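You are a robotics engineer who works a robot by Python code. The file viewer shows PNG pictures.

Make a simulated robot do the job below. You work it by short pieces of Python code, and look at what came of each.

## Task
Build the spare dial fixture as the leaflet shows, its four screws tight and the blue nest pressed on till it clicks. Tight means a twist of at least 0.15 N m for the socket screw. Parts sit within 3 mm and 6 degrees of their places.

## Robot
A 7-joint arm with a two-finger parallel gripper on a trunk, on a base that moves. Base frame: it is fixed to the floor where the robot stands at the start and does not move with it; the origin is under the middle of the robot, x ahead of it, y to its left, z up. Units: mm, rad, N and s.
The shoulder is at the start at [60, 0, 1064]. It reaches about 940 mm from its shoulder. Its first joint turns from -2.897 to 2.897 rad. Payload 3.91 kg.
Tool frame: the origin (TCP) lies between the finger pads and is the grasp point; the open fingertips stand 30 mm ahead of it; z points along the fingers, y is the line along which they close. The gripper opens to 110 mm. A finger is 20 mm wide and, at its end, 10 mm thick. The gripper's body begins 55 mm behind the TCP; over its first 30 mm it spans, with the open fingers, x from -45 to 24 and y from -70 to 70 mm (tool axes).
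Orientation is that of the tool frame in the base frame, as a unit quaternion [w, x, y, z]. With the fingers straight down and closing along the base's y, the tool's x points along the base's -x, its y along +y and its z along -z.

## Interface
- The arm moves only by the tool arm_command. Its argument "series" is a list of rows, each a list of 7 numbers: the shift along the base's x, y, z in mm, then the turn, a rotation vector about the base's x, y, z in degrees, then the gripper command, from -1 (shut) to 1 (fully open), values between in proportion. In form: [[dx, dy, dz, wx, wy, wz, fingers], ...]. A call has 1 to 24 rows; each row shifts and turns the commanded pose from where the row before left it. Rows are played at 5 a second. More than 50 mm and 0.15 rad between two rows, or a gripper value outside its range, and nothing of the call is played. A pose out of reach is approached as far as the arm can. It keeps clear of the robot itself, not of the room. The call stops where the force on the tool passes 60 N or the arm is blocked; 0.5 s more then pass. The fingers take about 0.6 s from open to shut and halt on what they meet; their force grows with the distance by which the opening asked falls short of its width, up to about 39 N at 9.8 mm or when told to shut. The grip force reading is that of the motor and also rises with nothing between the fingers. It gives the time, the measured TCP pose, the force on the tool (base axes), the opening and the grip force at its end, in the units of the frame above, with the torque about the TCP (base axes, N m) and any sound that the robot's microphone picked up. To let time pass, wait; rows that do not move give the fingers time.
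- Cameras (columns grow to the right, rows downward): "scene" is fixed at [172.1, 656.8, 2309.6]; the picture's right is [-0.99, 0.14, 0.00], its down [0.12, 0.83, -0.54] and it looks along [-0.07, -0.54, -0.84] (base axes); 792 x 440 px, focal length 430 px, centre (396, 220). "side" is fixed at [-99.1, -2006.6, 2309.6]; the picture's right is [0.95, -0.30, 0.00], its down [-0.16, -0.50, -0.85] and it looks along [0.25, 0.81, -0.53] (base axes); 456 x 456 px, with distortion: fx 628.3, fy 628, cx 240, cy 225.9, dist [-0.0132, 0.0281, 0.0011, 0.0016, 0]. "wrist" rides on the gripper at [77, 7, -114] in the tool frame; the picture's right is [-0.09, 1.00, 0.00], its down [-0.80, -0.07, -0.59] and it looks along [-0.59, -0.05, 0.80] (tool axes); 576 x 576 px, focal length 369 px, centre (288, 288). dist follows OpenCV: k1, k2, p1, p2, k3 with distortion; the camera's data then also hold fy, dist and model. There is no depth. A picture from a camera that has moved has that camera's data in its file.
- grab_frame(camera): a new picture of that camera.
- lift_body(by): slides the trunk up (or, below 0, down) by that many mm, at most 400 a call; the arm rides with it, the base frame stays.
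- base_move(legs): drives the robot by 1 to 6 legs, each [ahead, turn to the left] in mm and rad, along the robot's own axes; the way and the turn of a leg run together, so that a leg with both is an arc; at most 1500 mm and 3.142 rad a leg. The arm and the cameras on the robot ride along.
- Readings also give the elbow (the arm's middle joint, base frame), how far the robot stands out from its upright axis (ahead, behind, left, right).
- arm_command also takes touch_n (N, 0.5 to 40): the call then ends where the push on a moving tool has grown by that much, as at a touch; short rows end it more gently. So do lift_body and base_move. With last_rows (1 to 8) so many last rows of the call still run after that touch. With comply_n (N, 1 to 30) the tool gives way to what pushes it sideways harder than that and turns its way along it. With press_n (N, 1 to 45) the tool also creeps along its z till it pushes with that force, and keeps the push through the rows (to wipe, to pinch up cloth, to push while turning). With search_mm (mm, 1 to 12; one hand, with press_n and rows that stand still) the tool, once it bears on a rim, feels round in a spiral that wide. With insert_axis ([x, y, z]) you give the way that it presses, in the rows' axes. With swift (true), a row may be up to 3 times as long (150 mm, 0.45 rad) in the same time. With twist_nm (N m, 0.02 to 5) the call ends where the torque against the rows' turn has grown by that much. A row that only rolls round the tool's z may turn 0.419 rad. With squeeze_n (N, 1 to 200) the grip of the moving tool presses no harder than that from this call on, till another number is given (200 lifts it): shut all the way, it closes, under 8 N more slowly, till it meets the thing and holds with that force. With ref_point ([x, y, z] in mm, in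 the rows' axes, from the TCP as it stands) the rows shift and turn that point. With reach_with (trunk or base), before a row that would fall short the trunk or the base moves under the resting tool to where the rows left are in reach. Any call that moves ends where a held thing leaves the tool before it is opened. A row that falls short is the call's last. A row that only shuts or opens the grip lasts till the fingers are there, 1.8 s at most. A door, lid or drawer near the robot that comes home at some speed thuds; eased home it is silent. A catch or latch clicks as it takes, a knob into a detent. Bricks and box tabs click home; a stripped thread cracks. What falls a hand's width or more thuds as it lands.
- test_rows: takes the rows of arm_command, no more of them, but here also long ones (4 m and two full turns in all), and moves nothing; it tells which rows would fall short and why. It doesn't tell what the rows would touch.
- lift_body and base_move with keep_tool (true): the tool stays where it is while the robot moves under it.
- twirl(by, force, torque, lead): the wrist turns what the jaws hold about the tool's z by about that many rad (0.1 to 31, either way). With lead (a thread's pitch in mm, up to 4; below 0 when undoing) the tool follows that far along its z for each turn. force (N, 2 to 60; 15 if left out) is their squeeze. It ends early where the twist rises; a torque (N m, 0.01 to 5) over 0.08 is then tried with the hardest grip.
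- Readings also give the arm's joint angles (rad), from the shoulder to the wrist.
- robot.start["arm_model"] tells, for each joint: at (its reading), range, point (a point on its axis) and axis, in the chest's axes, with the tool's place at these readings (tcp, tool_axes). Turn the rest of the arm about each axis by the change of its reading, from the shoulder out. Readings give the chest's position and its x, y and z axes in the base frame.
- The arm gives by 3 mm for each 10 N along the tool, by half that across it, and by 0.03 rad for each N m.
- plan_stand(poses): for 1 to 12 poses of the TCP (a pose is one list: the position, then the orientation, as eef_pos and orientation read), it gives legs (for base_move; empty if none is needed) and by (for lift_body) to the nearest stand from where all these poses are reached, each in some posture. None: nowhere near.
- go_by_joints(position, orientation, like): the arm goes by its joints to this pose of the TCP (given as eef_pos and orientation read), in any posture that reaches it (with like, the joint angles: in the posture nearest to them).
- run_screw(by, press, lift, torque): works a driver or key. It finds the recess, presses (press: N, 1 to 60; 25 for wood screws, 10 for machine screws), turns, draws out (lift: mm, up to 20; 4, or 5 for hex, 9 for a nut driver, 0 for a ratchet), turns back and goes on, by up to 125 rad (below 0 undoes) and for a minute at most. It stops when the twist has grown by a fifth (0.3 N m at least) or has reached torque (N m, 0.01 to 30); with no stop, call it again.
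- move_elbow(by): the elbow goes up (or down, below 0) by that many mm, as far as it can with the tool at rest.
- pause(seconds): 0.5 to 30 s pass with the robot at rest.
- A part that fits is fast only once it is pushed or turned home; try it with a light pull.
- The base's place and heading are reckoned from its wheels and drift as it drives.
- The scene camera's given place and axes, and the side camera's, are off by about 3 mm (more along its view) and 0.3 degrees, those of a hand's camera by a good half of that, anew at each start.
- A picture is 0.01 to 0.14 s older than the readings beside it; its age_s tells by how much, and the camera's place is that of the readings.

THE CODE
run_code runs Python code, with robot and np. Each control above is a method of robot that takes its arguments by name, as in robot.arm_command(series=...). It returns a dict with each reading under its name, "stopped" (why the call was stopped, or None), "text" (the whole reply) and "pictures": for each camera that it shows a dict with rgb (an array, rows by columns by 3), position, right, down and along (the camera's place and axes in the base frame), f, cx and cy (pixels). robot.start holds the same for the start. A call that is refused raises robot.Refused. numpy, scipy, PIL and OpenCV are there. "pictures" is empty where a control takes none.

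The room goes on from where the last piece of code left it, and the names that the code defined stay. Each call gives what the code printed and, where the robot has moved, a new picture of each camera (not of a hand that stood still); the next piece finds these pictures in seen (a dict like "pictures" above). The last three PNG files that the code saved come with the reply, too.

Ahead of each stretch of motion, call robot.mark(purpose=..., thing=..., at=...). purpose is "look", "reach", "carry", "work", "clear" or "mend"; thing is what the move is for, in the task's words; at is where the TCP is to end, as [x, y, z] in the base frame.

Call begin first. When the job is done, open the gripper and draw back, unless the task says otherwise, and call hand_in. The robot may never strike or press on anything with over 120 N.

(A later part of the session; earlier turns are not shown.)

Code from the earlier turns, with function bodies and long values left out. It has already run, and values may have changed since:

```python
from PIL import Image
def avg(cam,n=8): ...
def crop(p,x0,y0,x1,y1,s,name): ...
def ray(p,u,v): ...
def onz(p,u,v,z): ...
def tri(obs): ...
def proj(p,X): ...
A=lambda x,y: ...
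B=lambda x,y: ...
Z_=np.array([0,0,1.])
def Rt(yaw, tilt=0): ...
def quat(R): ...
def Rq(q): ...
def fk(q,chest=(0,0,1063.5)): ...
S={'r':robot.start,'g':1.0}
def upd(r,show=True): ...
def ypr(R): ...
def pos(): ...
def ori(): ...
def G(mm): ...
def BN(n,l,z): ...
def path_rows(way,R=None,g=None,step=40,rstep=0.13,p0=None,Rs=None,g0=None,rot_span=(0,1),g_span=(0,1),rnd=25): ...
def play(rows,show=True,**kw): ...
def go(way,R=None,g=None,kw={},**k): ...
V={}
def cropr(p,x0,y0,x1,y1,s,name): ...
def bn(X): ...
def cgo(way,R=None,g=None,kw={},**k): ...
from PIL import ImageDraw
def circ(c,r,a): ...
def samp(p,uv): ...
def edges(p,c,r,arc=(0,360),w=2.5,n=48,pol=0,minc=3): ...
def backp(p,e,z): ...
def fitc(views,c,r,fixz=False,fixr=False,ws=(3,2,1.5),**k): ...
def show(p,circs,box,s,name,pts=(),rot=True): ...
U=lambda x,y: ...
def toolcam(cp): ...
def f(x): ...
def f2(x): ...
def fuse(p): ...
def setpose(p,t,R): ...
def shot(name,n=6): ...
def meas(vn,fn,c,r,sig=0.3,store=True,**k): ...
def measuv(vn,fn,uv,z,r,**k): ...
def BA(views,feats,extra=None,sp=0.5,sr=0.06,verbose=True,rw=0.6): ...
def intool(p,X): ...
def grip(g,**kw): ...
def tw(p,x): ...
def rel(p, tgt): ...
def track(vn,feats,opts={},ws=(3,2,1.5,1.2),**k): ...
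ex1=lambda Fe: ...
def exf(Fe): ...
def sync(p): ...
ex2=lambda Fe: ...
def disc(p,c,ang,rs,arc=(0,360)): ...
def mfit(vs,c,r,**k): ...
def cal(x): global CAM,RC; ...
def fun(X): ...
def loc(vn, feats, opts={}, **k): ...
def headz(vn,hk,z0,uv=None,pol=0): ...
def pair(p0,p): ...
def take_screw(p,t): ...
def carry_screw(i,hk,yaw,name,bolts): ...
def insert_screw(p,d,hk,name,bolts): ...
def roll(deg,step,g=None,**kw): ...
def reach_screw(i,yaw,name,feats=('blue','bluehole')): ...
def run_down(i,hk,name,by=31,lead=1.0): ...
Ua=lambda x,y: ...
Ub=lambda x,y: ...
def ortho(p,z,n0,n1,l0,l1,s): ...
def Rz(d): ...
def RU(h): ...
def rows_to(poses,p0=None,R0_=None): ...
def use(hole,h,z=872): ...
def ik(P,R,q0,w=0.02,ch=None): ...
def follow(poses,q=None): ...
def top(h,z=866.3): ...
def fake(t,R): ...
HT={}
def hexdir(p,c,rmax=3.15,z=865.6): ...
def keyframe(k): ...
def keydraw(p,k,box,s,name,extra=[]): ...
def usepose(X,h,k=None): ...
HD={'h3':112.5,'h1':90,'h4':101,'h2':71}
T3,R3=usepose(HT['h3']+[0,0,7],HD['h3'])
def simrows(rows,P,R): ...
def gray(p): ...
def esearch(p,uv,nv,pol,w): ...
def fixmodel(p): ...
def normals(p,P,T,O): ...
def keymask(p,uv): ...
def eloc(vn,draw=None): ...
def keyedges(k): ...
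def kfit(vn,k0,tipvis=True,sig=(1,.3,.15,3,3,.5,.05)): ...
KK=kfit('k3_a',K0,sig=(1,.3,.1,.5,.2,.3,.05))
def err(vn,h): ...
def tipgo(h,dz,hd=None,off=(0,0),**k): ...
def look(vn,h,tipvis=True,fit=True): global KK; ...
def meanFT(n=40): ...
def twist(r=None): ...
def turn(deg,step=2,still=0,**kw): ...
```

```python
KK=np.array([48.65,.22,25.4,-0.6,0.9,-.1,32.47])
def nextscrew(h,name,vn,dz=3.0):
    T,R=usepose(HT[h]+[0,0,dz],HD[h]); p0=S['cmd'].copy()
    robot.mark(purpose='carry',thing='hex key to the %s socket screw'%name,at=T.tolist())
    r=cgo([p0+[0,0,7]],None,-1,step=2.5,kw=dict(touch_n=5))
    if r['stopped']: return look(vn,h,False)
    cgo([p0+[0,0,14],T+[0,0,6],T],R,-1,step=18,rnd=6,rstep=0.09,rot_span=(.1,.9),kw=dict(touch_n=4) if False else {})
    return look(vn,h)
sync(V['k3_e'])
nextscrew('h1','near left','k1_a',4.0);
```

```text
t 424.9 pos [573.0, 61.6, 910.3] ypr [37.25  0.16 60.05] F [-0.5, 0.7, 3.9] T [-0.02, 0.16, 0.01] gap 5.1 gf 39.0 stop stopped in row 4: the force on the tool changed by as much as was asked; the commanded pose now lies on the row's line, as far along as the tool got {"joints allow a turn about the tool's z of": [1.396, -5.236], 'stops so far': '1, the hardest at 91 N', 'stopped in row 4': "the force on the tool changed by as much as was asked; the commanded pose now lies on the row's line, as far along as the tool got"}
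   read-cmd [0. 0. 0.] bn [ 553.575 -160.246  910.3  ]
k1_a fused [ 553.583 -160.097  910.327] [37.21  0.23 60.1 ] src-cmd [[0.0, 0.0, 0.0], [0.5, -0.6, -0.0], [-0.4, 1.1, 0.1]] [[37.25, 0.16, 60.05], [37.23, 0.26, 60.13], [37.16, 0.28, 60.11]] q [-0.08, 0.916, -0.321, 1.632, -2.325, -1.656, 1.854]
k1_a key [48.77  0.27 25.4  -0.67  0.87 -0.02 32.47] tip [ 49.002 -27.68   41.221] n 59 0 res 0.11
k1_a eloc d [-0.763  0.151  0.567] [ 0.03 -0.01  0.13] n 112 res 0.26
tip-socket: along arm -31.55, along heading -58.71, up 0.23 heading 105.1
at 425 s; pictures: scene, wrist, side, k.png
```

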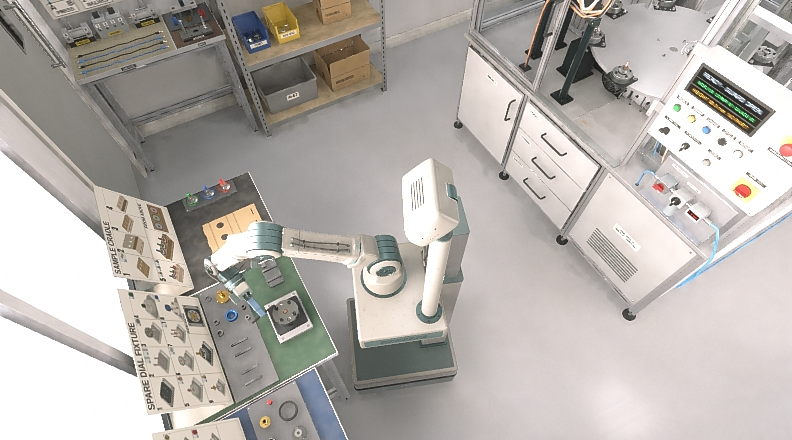

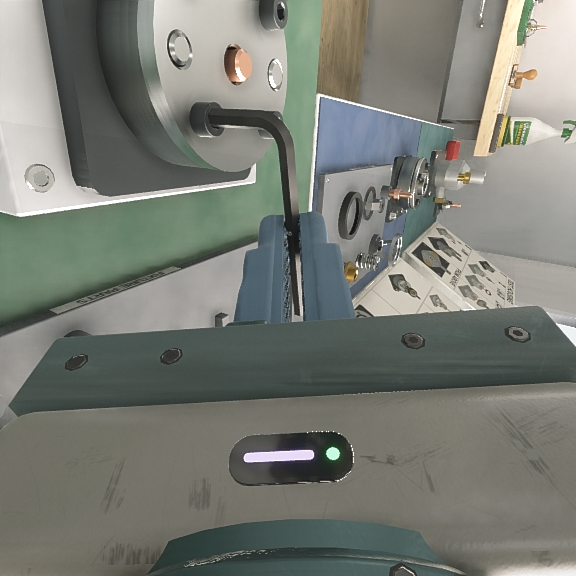

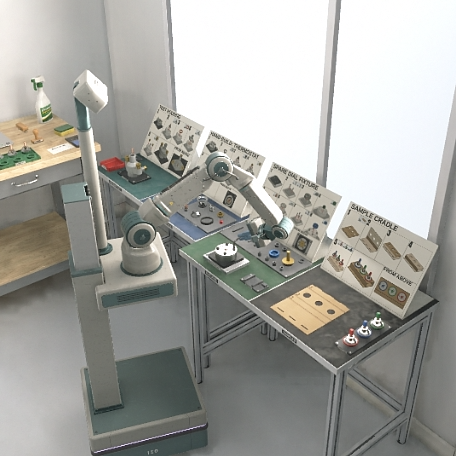

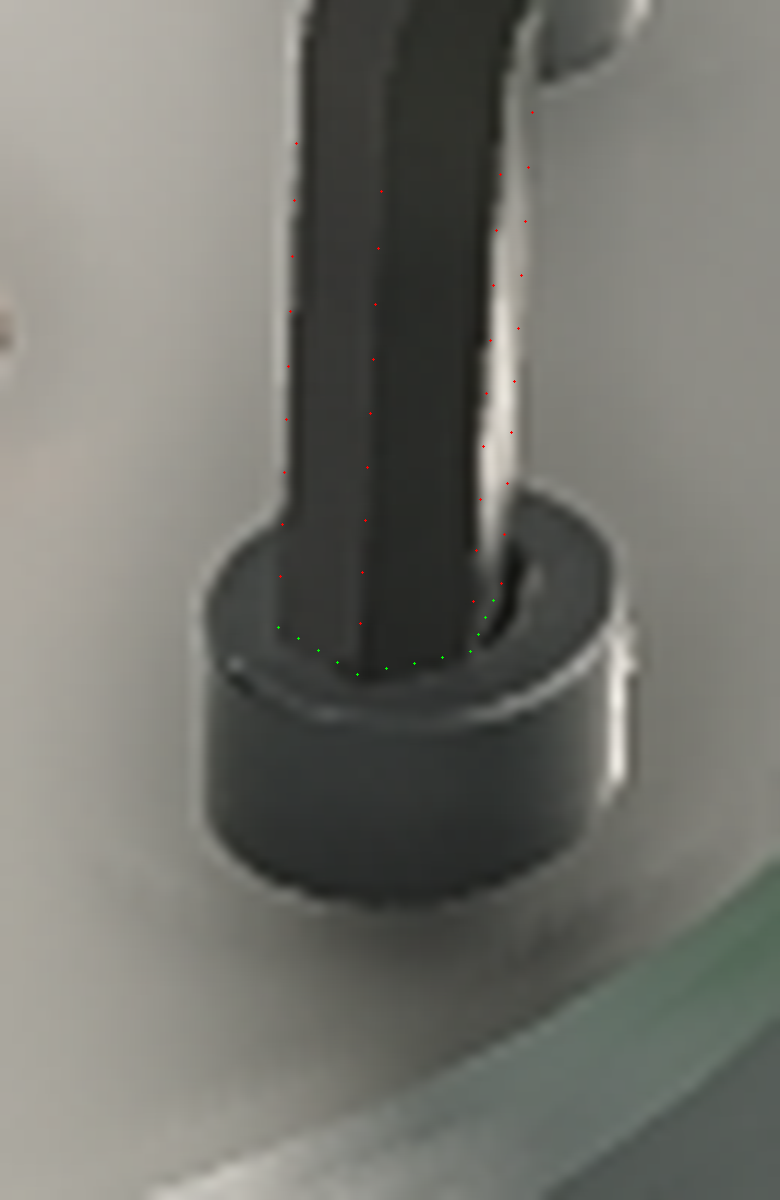

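```python
print(kfit('k1_a',KK,True,sig=(.5,.2,.05,1,.5,.3,.02))); err('k1_a','h3')
def nextscrew(h,name,vn,dz=3.0,up=14):
    T,R=usepose(HT[h]+[0,0,dz],HD[h]); p0=S['cmd'].copy()
    robot.mark(purpose='carry',thing='hex key to the %s socket screw'%name,at=T.tolist())
    pre=[[0,0,2,0,0,0,-1],[0,0,3,0,0,0,-1],[0,0,3,0,0,0,-1]] if up>12 else [[0,0,3,0,0,0,-1]]
    p1=p0+[0,0,sum(r[2] for r in pre)]
    play(pre+path_rows([p0+[0,0,up],T+[0,0,6],T],R,-1,p0=p1,Rs=S['cR'],step=18,rnd=6,rstep=0.09,rot_span=(.1,.9))); S['cmd']=T;S['cR']=R
    return look(vn,h)
sync(V['k1_a'])
nextscrew('h1','near left','k1_b',4.0,up=10);
```

```text
k1_a key [48.88  0.24 25.4   0.21  1.05 -0.04 32.47] tip [ 49.145 -27.977  40.635] n 66 8 res 0.15
[48.878  0.238 25.4    0.215  1.046 -0.041 32.471]
tip-socket: along arm 0.98, along heading -0.35, up 0.23 heading 105.1
t 426.6 pos [511.7, 75.0, 915.6] ypr [21.65 -0.61 59.07] F [-0.6, 1.2, -0.3] T [-0.03, 0.02, 0.01] gap 5.1 gf 38.5 stop None {"joints allow a turn about the tool's z of": [1.396, -5.411], 'stops so far': '1, the hardest at 91 N'}
k1_b fused [ 502.808 -124.412  915.315] [21.61 -0.58 59.06] src-cmd [[-0.4, 0.4, 0.1], [1.8, -0.5, -0.5], [0.1, 1.9, -0.2]] [[21.65, -0.61, 59.07], [21.58, -0.59, 59.03], [21.61, -0.55, 59.08]] q [-0.089, 0.749, -0.351, 2.016, -2.143, -1.445, 1.791]
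k1_b key [48.69  0.27 25.4  -0.83  0.83 -0.03 32.47] tip [ 48.908 -27.643  41.335] n 56 0 res 0.11
k1_b eloc d [-0.117  0.256 -0.035] [-0.02  0.02 -0.  ] n 135 res 0.29
tip-socket: along arm -0.58, along heading 0.67, up 3.54 heading 89.3
at 427 s; pictures: scene, wrist, side, k.png
```

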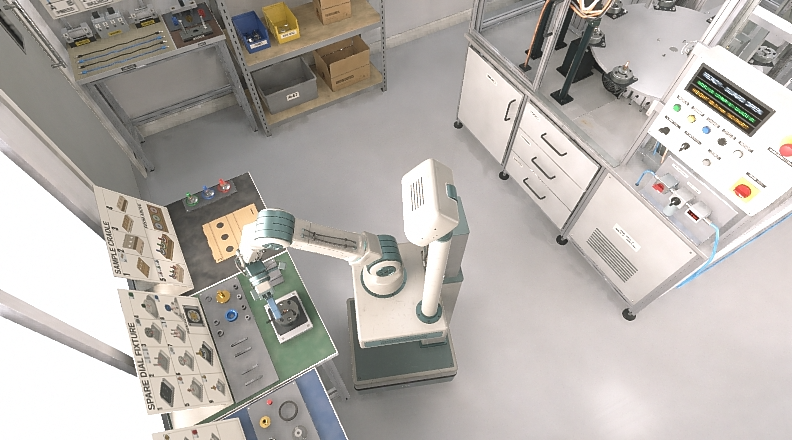

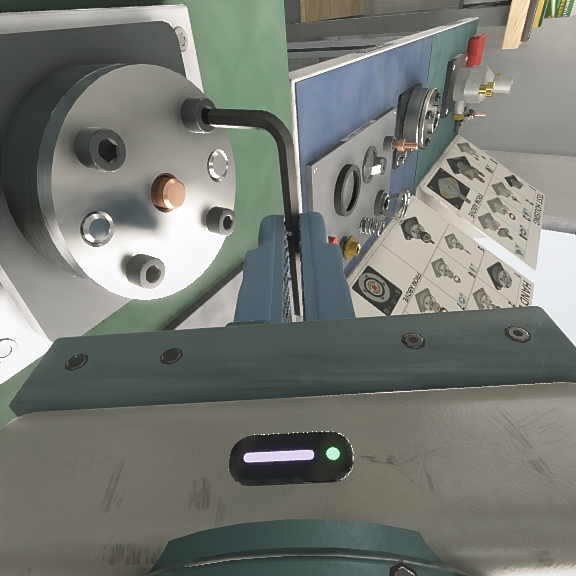

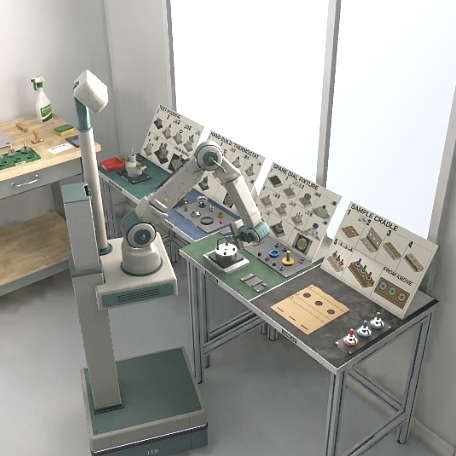

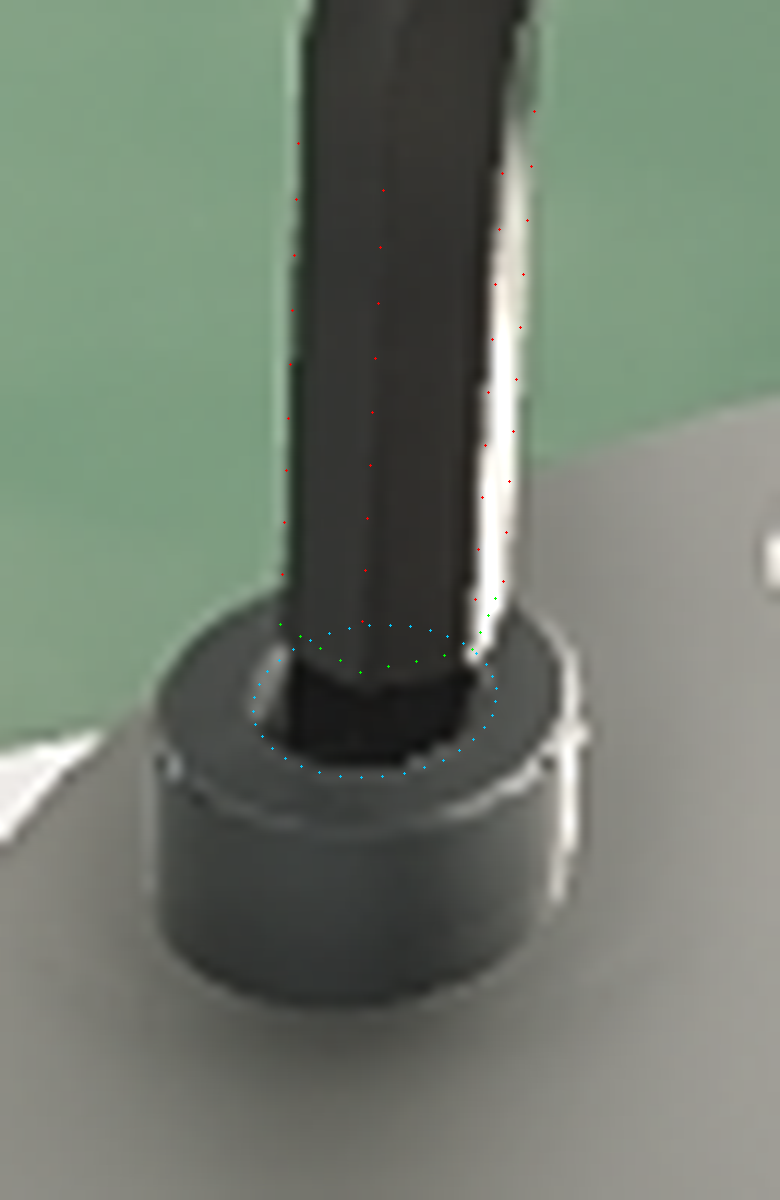

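```python
KK=np.array([48.72,0.25,25.4,0.2,1.05,-0.04,32.47]); err('k1_b','h1')
def insert(h,vn,dz=-3.3):
    Ta,R=usepose(HT[h]+[0,0,1.5],HD[h]); Tb,_=usepose(HT[h]+[0,0,dz],HD[h])
    rows=path_rows([Ta],R,-1,p0=S['cmd'],Rs=S['cR'],step=3); n=int(np.ceil((1.5-dz)/1.0))
    r=play(rows+[[0,0,(dz-1.5)/n,0,0,0,-1]]*n,touch_n=2.5); S['cmd']=pos() if r['stopped'] else Tb; S['cR']=R
    return look(vn,h,False,fit=False)
sync(V['k1_b'])
robot.mark(purpose='work',thing='tighten the near left socket screw with the hex key',at=usepose(HT['h1']-[0,0,3.3],HD['h1']-9)[0].tolist())
insert('h1','k1_c');
```

```text
tip-socket: along arm -0.50, along heading -0.08, up 3.62 heading 89.3
t 427.9 pos [512.2, 73.1, 911.5] ypr [21.45 -0.49 60.39] F [-0.3, -0.2, 0.3] T [0.0, 0.05, 0.02] gap 5.1 gf 38.8 stop stopped in row 4: the force on the tool changed by as much as was asked; the commanded pose now lies on the row's line, as far along as the tool got {"joints allow a turn about the tool's z of": [1.396, -5.411], 'stops so far': '1, the hardest at 91 N', 'stopped in row 4': "the force on the tool changed by as much as was asked; the commanded pose now lies on the row's line, as far along as the tool got"}
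k1_c fused [ 501.807 -126.975  911.08 ] [21.41 -0.5  60.4 ] src-cmd [[0.0, 0.0, 0.0], [1.2, -0.9, -0.9], [-0.8, -0.4, -0.4]] [[21.45, -0.49, 60.39], [21.33, -0.5, 60.39], [21.45, -0.52, 60.41]] q [-0.073, 0.77, -0.344, 2.009, -2.138, -1.461, 1.778]
k1_c eloc d [-0.244  0.833  0.441] [-0.02  0.02 -0.09] n 134 res 0.29
tip-socket: along arm 0.59, along heading -0.80, up 0.42 heading 89.0
at 428 s; pictures: scene, wrist, side, k.png
```

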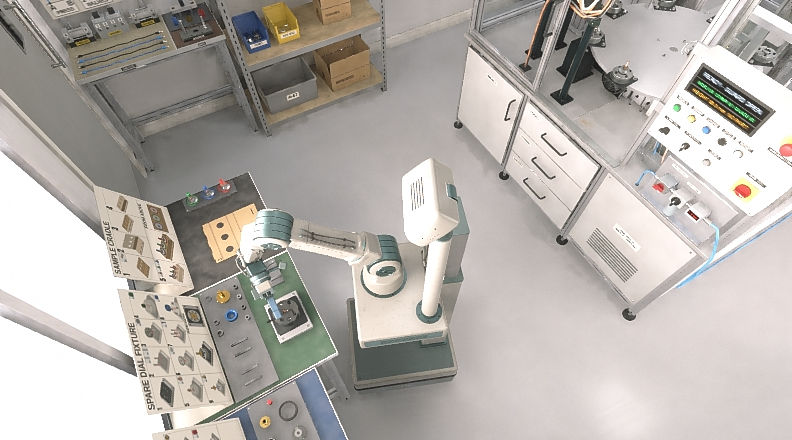

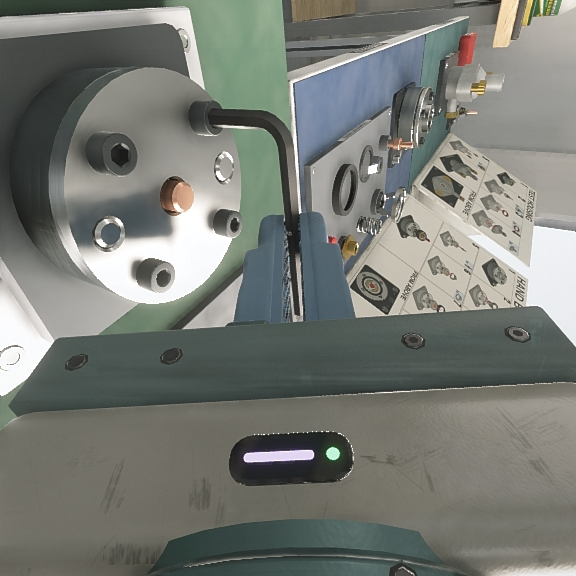

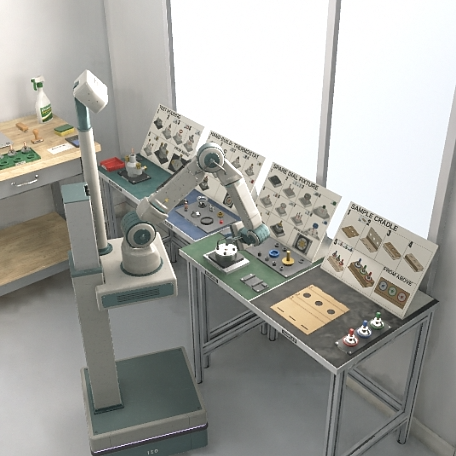

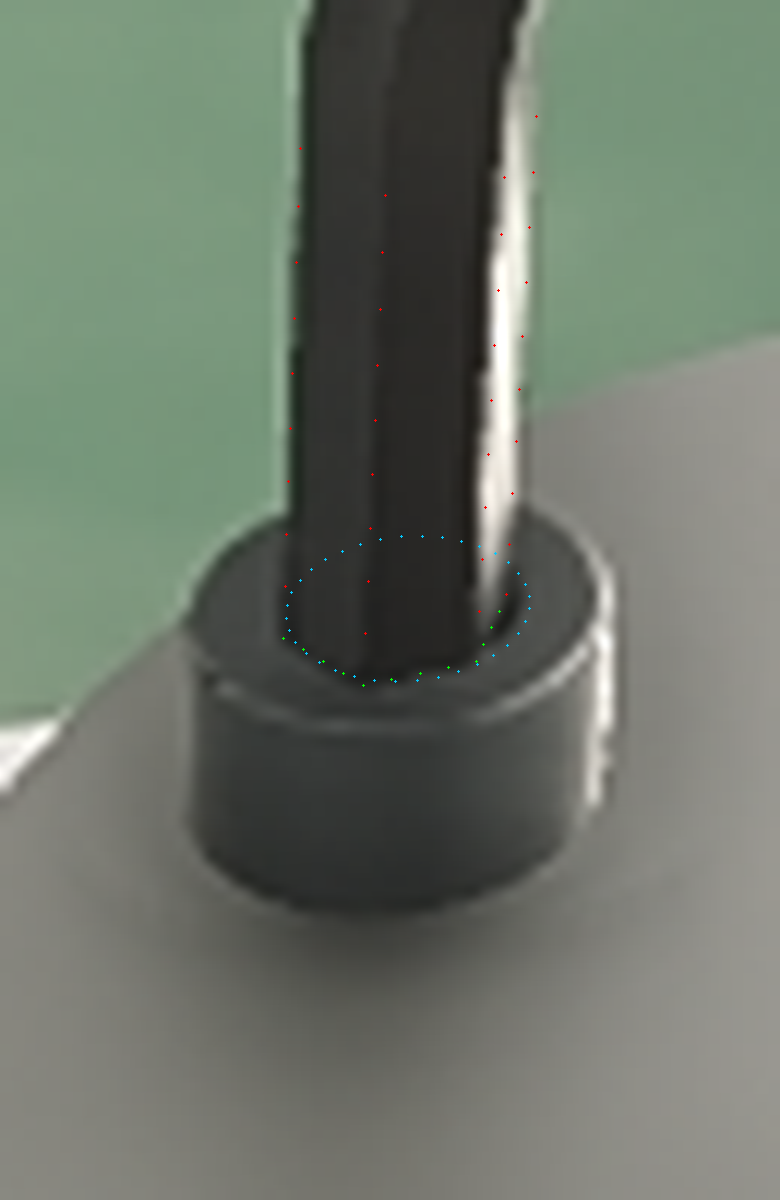

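```python
def slidein(h,vn0,vn,off=(0,0),dz=-3.3,tn=2.5):
    p=V[vn0]; sync(p); d=tw(p,keyframe(KK)[4])-HT[h]; ex=p['Rt'][:,0]; hv=np.cross(ex,Z_); s=-d+off[0]*ex+off[1]*hv
    n=int(np.ceil(d[2]-dz)); rows=[[float(s[0]),float(s[1]),0,0,0,0,-1]]+[[0,0,float(dz-d[2])/n,0,0,0,-1]]*n
    r=play(rows,touch_n=tn); S['cmd']=pos(); return look(vn,h,False,fit=False)
slidein('h1','k1_c','k1_d',(0,0.1));
```

```text
t 429.1 pos [511.6, 75.5, 907.3] ypr [21.45 -0.49 60.39] F [0.1, 0.1, 0.2] T [0.04, -0.01, 0.01] gap 5.1 gf 38.7 stop None {"joints allow a turn about the tool's z of": [1.396, -5.411], 'stops so far': '1, the hardest at 91 N'}
k1_d fused [ 501.905 -124.888  907.605] [21.4  -0.52 60.45] src-cmd [[0.0, 0.0, 0.0], [1.4, -1.7, 0.3], [-1.8, -0.6, 0.6]] [[21.45, -0.49, 60.39], [21.33, -0.55, 60.5], [21.42, -0.51, 60.44]] q [-0.073, 0.777, -0.34, 2.009, -2.133, -1.457, 1.773]
k1_d eloc d [ 0.22  -0.227  0.456] [-0.06  0.   -0.21] n 128 res 0.27
tip-socket: along arm 0.02, along heading 0.35, up -3.05 heading 88.9
at 429 s; pictures: scene, wrist, side, k.png
```

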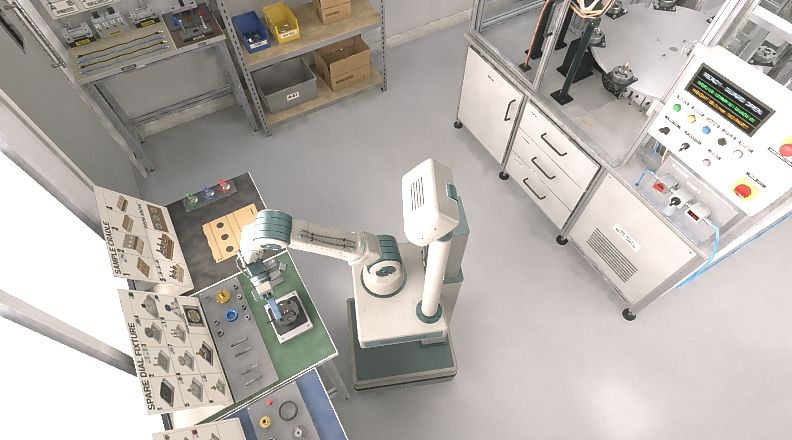

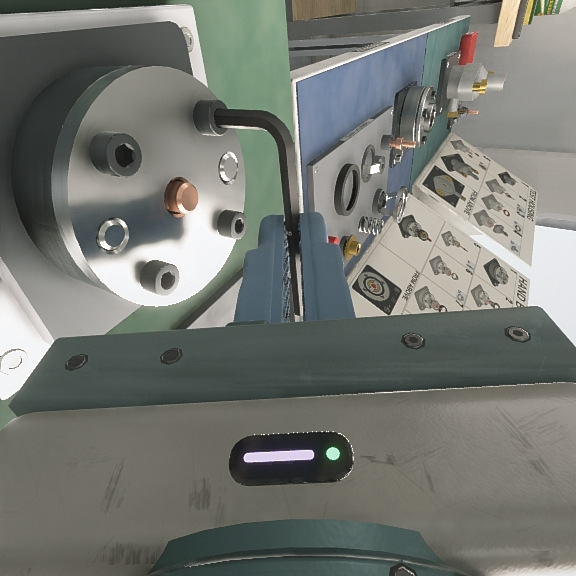

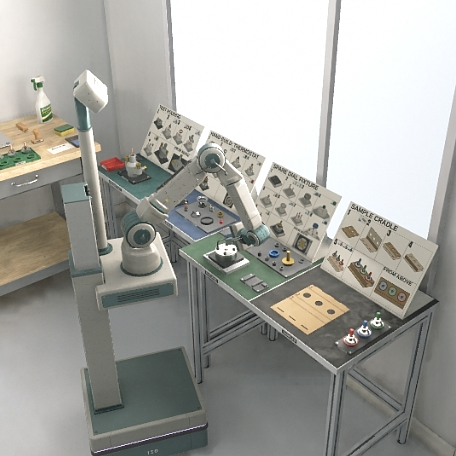

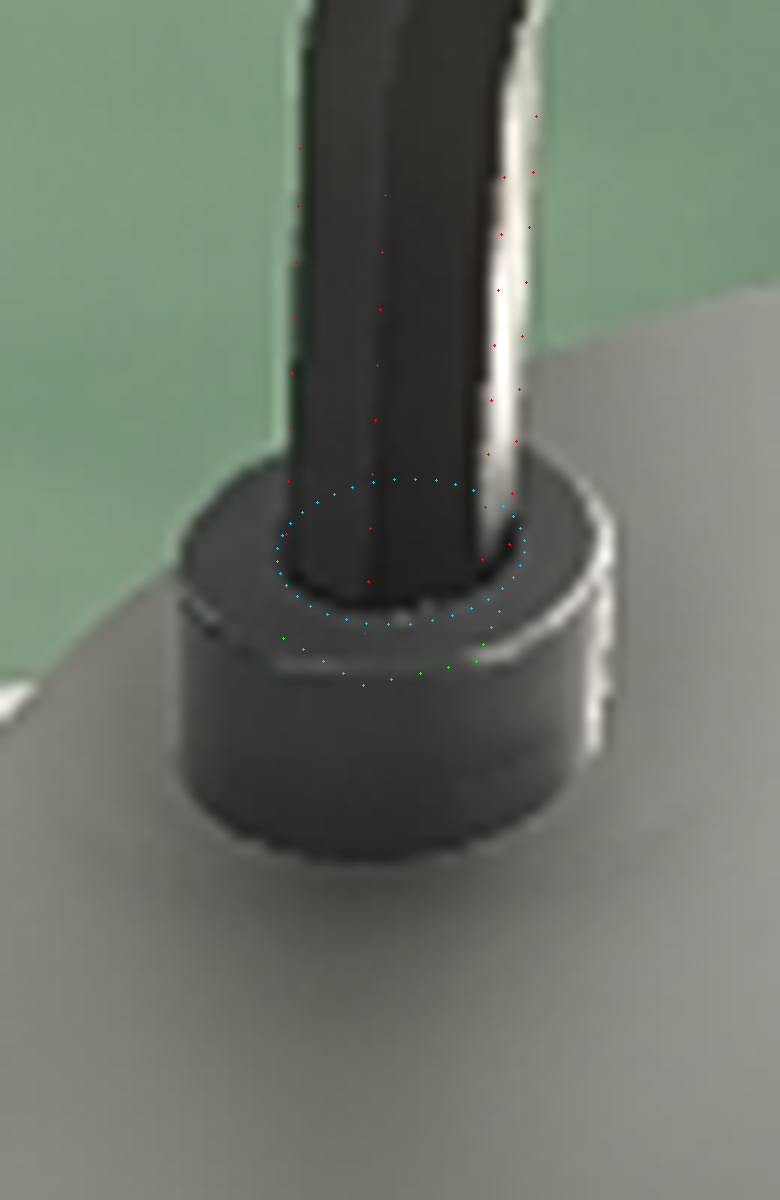

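```python
def turn(deg,step=2,still=0,dz=0,**kw):
    n=int(np.ceil(abs(deg)/step)); ref=S['cR']@keyframe(KK)[4]
    rows=[[0,0,0,0,0,deg/n,-1] for i in range(n)]+[[0,0,0,0,0,0,-1]]*still; rows[0][2]=dz
    r=play(rows,ref_point=ref.tolist(),**kw)
    if r['stopped']: S['cmd']=pos();S['cR']=ori()
    else: S['cmd']=S['cmd']+ref-Rz(deg)@ref+[0,0,dz]; S['cR']=Rz(deg)@S['cR']
    return twist(r)
def tighten(first,dz=0,goal=0.27,nmax=5):
    M=turn(-first,2,dz=dz,twist_nm=0.25); i=0
    while M<goal and i<nmax and not S['r']['stopped']:
        M=turn(-(3 if M<0.12 else 2),1.5,twist_nm=0.25); i+=1
    return M
sync(V['k1_d']); TW={'h3':0.36}
TW['h1']=tighten(8,-0.7)
look('k1_e','h1',False,fit=False);
```

```text
t 430.3 pos [510.4, 68.4, 907.2] ypr [13.45 -0.41 60.51] F [0.8, 2.0, 1.1] T [0.07, -0.11, 0.14] gap 5.1 gf 39.2 stop None {"joints allow a turn about the tool's z of": [1.222, -5.411], 'stops so far': '1, the hardest at 91 N'}
   twist about screw 0.252 (pure 0.14) F along arm -1.3, along heading 1.8, up 1.1
t 430.8 pos [510.1, 67.1, 907.3] ypr [11.78 -0.74 60.27] F [1.9, 0.4, 0.3] T [0.08, -0.13, 0.17] gap 5.1 gf 39.1 stop None {"joints allow a turn about the tool's z of": [1.222, -5.411], 'stops so far': '1, the hardest at 91 N'}
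   twist about screw 0.212 (pure 0.17) F along arm -1.9, along heading 0.0, up 0.3
t 431.6 pos [509.1, 65.6, 908.2] ypr [ 9.67 -0.73 60.58] F [1.0, 2.5, 1.1] T [0.05, -0.15, 0.08] gap 5.1 gf 39.5 stop None {"joints allow a turn about the tool's z of": [1.222, -5.411], 'stops so far': '1, the hardest at 91 N'}
   twist about screw 0.222 (pure 0.08) F along arm -1.4, along heading 2.3, up 1.1
t 432.2 pos [511.1, 63.1, 906.8] ypr [ 7.8  -0.96 60.46] F [2.0, 2.7, 0.7] T [0.09, -0.17, 0.1] gap 5.1 gf 39.1 stop None {"joints allow a turn about the tool's z of": [1.222, -5.411], 'stops so far': '1, the hardest at 91 N'}
   twist about screw 0.267 (pure 0.10) F along arm -2.4, along heading 2.4, up 0.7
t 432.9 pos [508.6, 61.8, 907.9] ypr [ 5.81 -0.74 60.59] F [2.2, 3.6, 0.1] T [0.05, -0.25, 0.12] gap 5.1 gf 38.7 stop None {"joints allow a turn about the tool's z of": [1.222, -5.411], 'stops so far': '1, the hardest at 91 N'}
   twist about screw 0.338 (pure 0.12) F along arm -2.6, along heading 3.4, up 0.1
k1_e fused [ 494.428 -136.733  907.401] [ 5.7  -0.74 60.59] src-cmd [[-0.0, 1.9, 0.5], [1.7, -0.7, -0.7], [-0.6, 1.2, 0.3]] [[5.81, -0.74, 60.59], [5.58, -0.75, 60.55], [5.7, -0.74, 60.62]] q [-0.017, 0.733, -0.361, 2.152, -1.951, -1.382, 1.752]
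k1_e eloc d [ 0.21   0.36  -0.489] [-0.02  0.01 -0.  ] n 119 res 0.4
tip-socket: along arm -0.07, along heading 1.33, up -4.33 heading 73.4
at 433 s; pictures: scene, wrist, side, k.png
```

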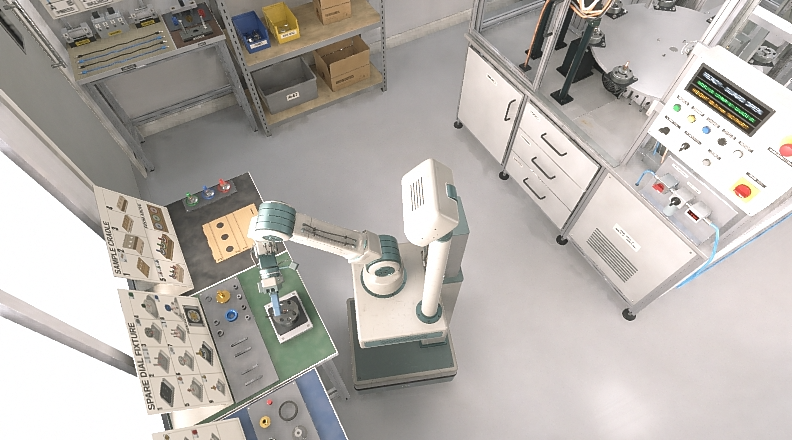

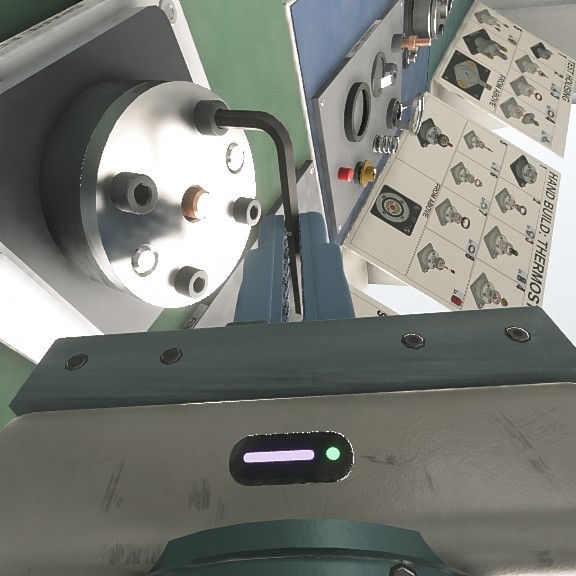

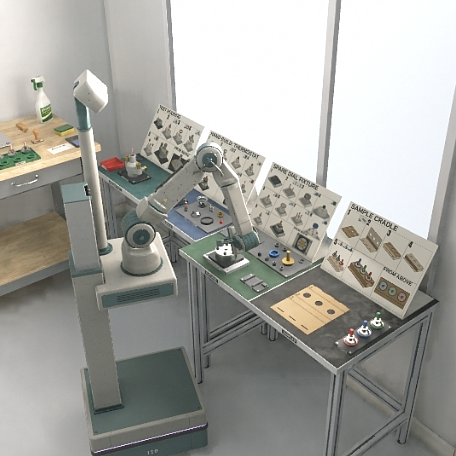

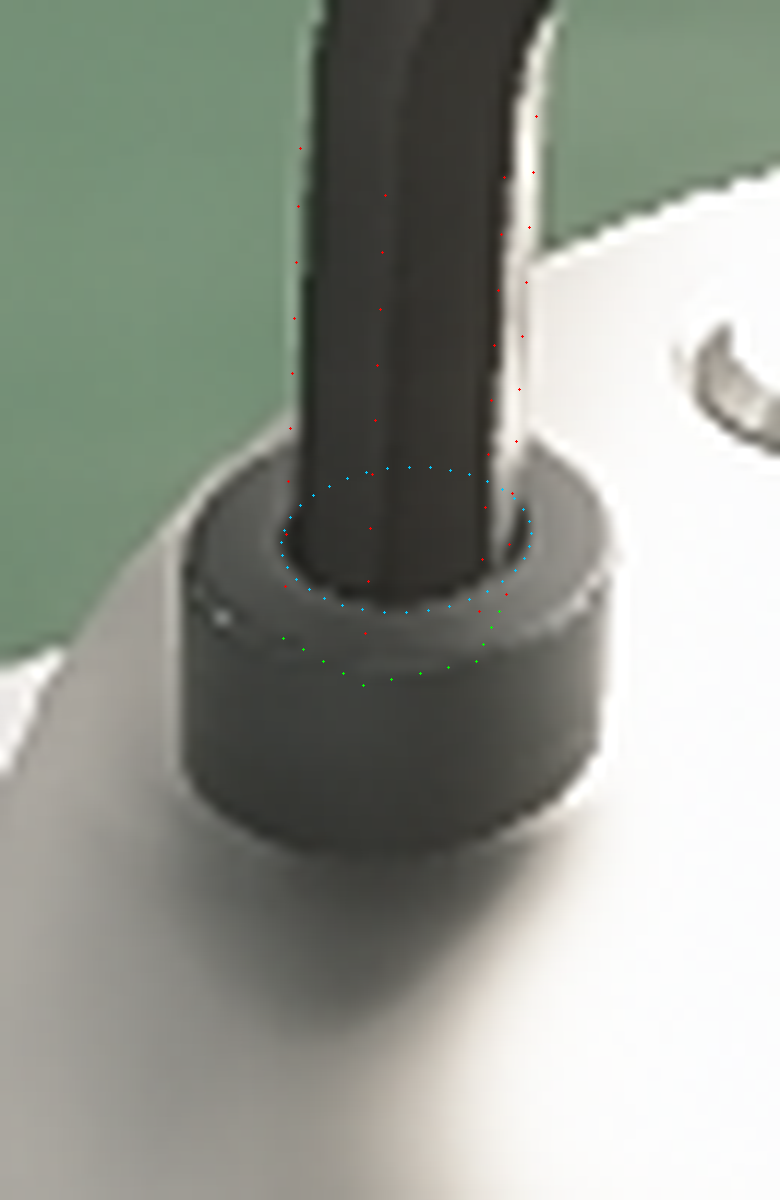

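```python
def hexpic(items,name,z=865.8):
    ims=[]
    for vn,h in items:
        p=V[vn]; n,l,_=bn(HT[h]); im=np.array(ortho(p,z,n-5.5,n+5.5,l-5.5,l+5.5,30)).astype(float)
        g=im.mean(2); a,b=np.percentile(g[60:270,60:270],[1,97]); im=Image.fromarray(np.clip((im-a)/(b-a)*230+10,0,255).astype(np.uint8)); ImageDraw.Draw(im).text((5,5),vn+' '+h+' '+str([float(x) for x in hexdir(p,HT[h],3.5,z)]),fill=(255,0,0)); ims.append(im)
    W=ims[0].size[0]; im=Image.new('RGB',(4*W,W*((len(ims)+3)//4)))
    for i,x in enumerate(ims): im.paste(x,((i%4)*W,(i//4)*W))
    im.save(name)
hexpic([('k3_a','h3'),('k1_b','h3'),('k1_d','h3'),('k1_e','h3'),('k_a','h2'),('k1_b','h2'),('k1_d','h2'),('k1_e','h2'),('k_a','h4'),('k1_b','h4'),('k1_d','h4'),('k1_e','h4')],'k.png')
print(kfit('k1_e',KK,False,sig=(1,.2,.3,1,3,1,.02)))
```

```text
k1_e key [48.76  0.24 25.42 -0.21  1.85 -0.6  32.47] tip [ 48.967 -28.327  40.188] n 53 0 res 0.11
[48.762  0.245 25.424 -0.21   1.847 -0.597 32.47 ]
at 433 s; pictures: k.png
```

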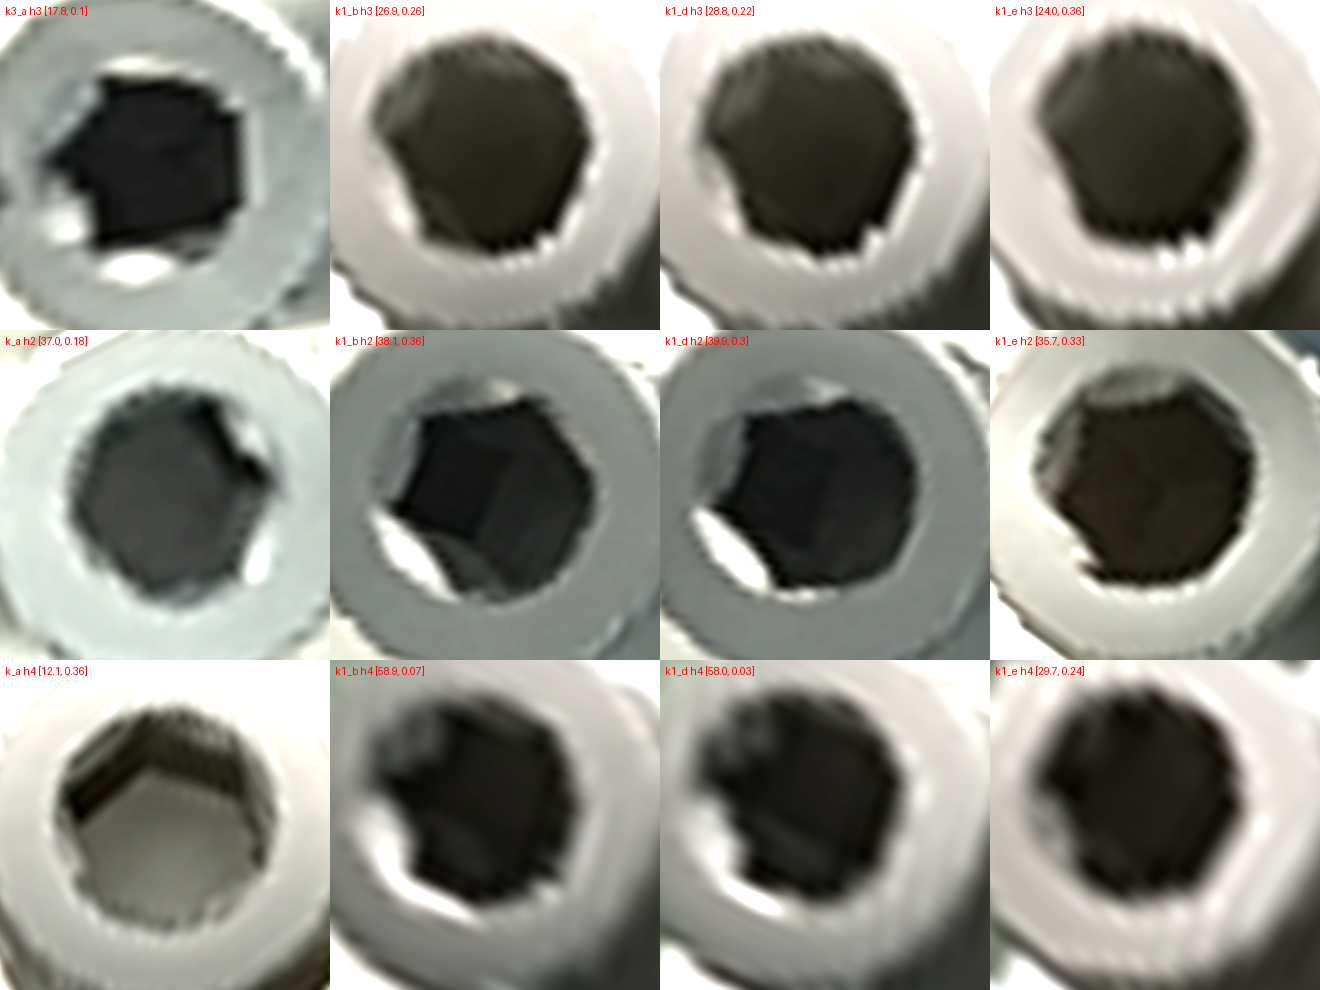

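```python
def nextscrew(h,name,vn,dz=3.0,up=14,back=2.2,ease=-1.0):
    T,R=usepose(HT[h]+[0,0,dz],HD[h]); ref=S['cR']@keyframe(KK)[4]
    robot.mark(purpose='carry',thing='hex key to the %s socket screw'%name,at=T.tolist())
    s=ref-Rz(back)@ref+ease*S['cR'][:,0]
    pre=[[*map(float,s),0,0,back,-1],[0,0,1,0,0,0,-1],[0,0,3,0,0,0,-1],[0,0,4,0,0,0,-1]]
    p0=S['cmd']+s; p1=p0+[0,0,8]
    play(pre+path_rows([p0+[0,0,up],T+[0,0,6],T],R,-1,p0=p1,Rs=Rz(back)@S['cR'],step=18,rnd=6,rstep=0.11,rot_span=(.05,.9))); S['cmd']=T;S['cR']=R
    return look(vn,h,fit=False)
KK=np.array([48.7,0.25,25.4,0.1,2.05,-0.04,32.47])
sync(V['k1_e'])
nextscrew('h4','far left','k4_a',3.5)
print(kfit('k4_a',KK,True,sig=(.5,.2,.05,1,1,.3,.02)))
hexpic([('k_a','h1'),('k1_b','h1'),('k4_a','h1'),('k4_a','h3')],'o1.png')
```

```text
t 435.3 pos [555.1, 101.6, 915.2] ypr [31.29 -0.76 59.84] F [-0.1, 0.3, -0.7] T [0.0, -0.03, 0.0] gap 5.1 gf 39.3 stop None {"joints allow a turn about the tool's z of": [1.222, -5.411], 'stops so far': '1, the hardest at 91 N'}
k4_a fused [ 552.459 -116.993  915.243] [31.21 -0.81 59.88] src-cmd [[0.1, -0.3, 0.5], [0.7, -2.0, 0.5], [0.3, -0.2, 0.6]] [[31.29, -0.76, 59.84], [31.2, -0.83, 59.95], [31.14, -0.83, 59.86]] q [-0.124, 0.838, -0.3, 1.785, -2.215, -1.543, 1.871]
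k4_a eloc d [-0.962 -0.169  0.35 ] [-0.01 -0.04  0.08] n 91 res 0.3
tip-socket: along arm 0.74, along heading -0.93, up 4.42 heading 99.0
k4_a key [48.86  0.21 25.4  -0.15  2.24 -0.13 32.47] tip [ 49.392 -27.983  39.792] n 57 3 res 0.11
[48.861  0.211 25.401 -0.153  2.238 -0.135 32.47 ]
code98:5: RuntimeWarning: invalid value encountered in divide
  g=im.mean(2); a,b=np.percentile(g[60:270,60:270],[1,97]); im=Image.fromarray(np.clip((im-a)/(b-a)*230+10,0,255).astype(np.uint8)); ImageDraw.Draw(im).text((5,5),vn+' '+h+' '+str([float(x) for x in hexdir(p,HT[h],3.5,z)]),fill=(255,0,0)); ims.append(im)
code98:5: RuntimeWarning: invalid value encountered in cast
  g=im.mean(2); a,b=np.percentile(g[60:270,60:270],[1,97]); im=Image.fromarray(np.clip((im-a)/(b-a)*230+10,0,255).astype(np.uint8)); ImageDraw.Draw(im).text((5,5),vn+' '+h+' '+str([float(x) for x in hexdir(p,HT[h],3.5,z)]),fill=(255,0,0)); ims.append(im)
code82:7: RuntimeWarning: invalid value encountered in scalar divide
  z_=(w*np.exp(6j*a))[m].sum()/w[m].sum(); return round((np.degrees(np.angle(z_))/6+30)%60,1),round(abs(z_),2)
at 435 s; pictures: scene, wrist, side, k.png, o1.png
```

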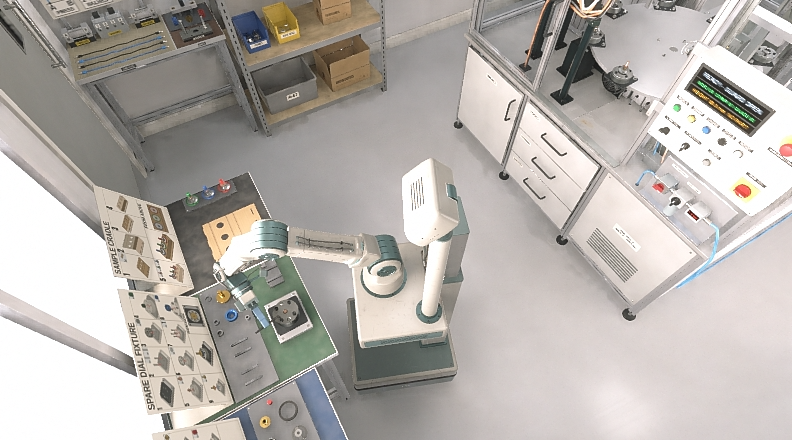

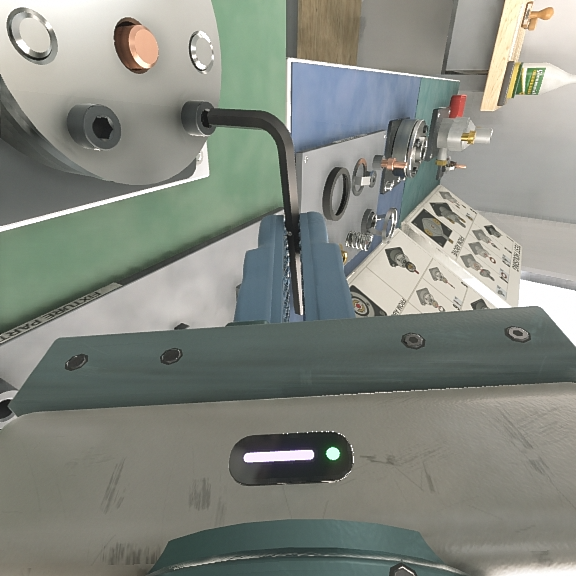

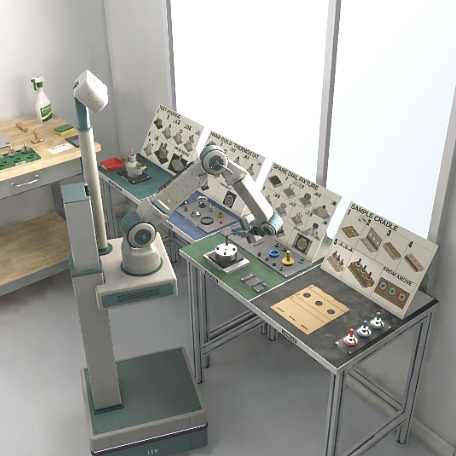

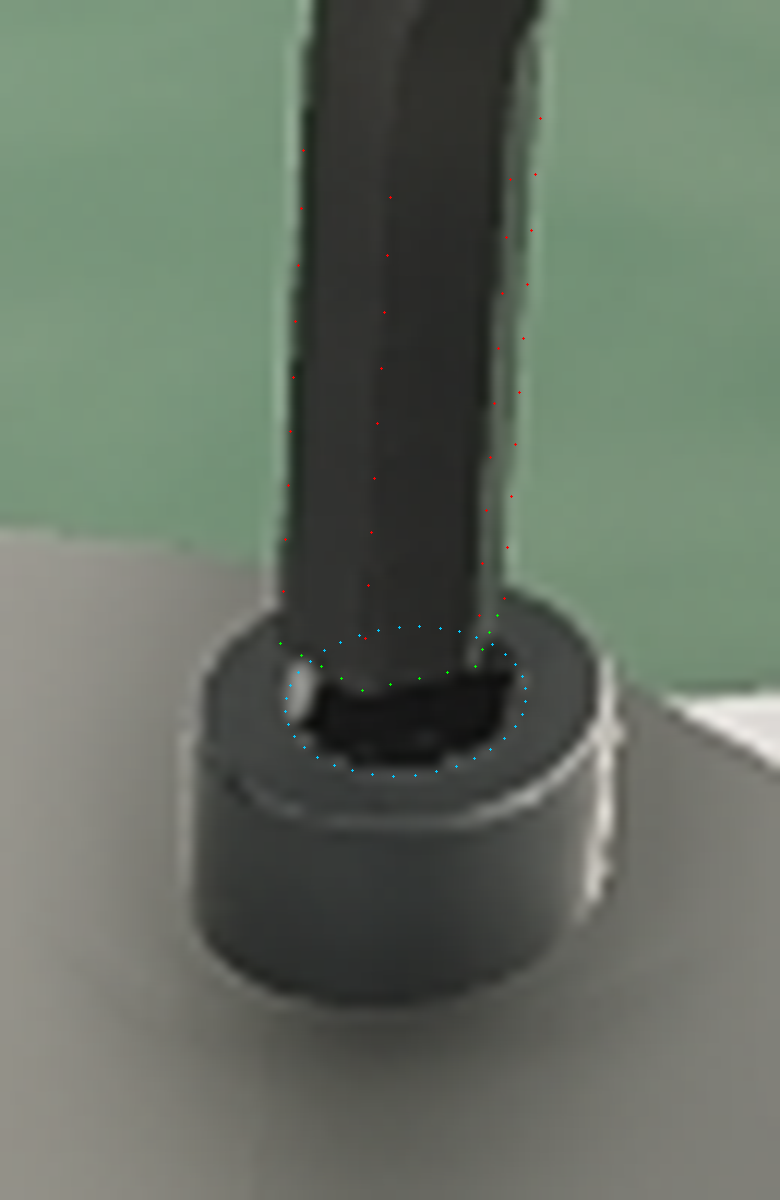

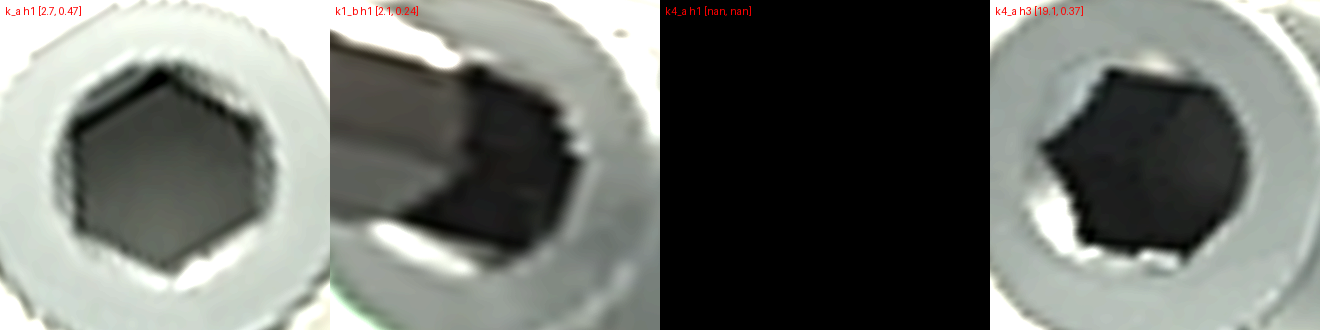

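```python
KK=np.array([48.8,0.22,25.4,0.05,2.1,-0.08,32.47]); err('k4_a','h4')
robot.mark(purpose='work',thing='tighten the far left socket screw with the hex key',at=usepose(HT['h4']-[0,0,3.5],HD['h4']-10)[0].tolist())
def slidein(h,vn0,vn,off=(0,0),dz=-3.3,tn=2.5):
    p=V[vn0]; sync(p); d=tw(p,keyframe(KK)[4])-HT[h]; ex=p['Rt'][:,0]; hv=np.cross(ex,Z_); s=-d+off[0]*ex+off[1]*hv
    z1=min(d[2],2.0); n=int(np.ceil(z1-dz)); rows=[[float(s[0]),float(s[1]),float(z1-d[2]),0,0,0,-1]]+[[0,0,float(dz-z1)/n,0,0,0,-1]]*n
    r=play(rows,touch_n=tn); S['cmd']=pos(); return look(vn,h,False,fit=False)
slidein('h4','k4_a','k4_b',(0.1,0.0),-3.5);
```

```text
tip-socket: along arm 0.83, along heading -0.97, up 4.38 heading 99.0
t 437.0 pos [555.0, 103.7, 908.2] ypr [31.29 -0.76 59.84] F [-0.4, 0.7, 0.4] T [-0.03, 0.02, -0.02] gap 5.1 gf 39.2 stop None {"joints allow a turn about the tool's z of": [1.222, -5.411], 'stops so far': '1, the hardest at 91 N'}
k4_b fused [ 553.094 -116.038  907.575] [31.19 -0.79 59.79] src-cmd [[0.0, 0.0, 0.0], [1.0, -3.1, -1.3], [-0.4, -1.6, -0.6]] [[31.29, -0.76, 59.84], [31.17, -0.79, 59.78], [31.1, -0.82, 59.74]] q [-0.124, 0.855, -0.297, 1.78, -2.21, -1.532, 1.864]
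k4_b eloc d [-0.736 -0.328  0.324] [-0.02 -0.03  0.06] n 90 res 0.29
tip-socket: along arm -0.03, along heading -0.35, up -3.32 heading 99.0
at 437 s; pictures: scene, wrist, side, k.png
```

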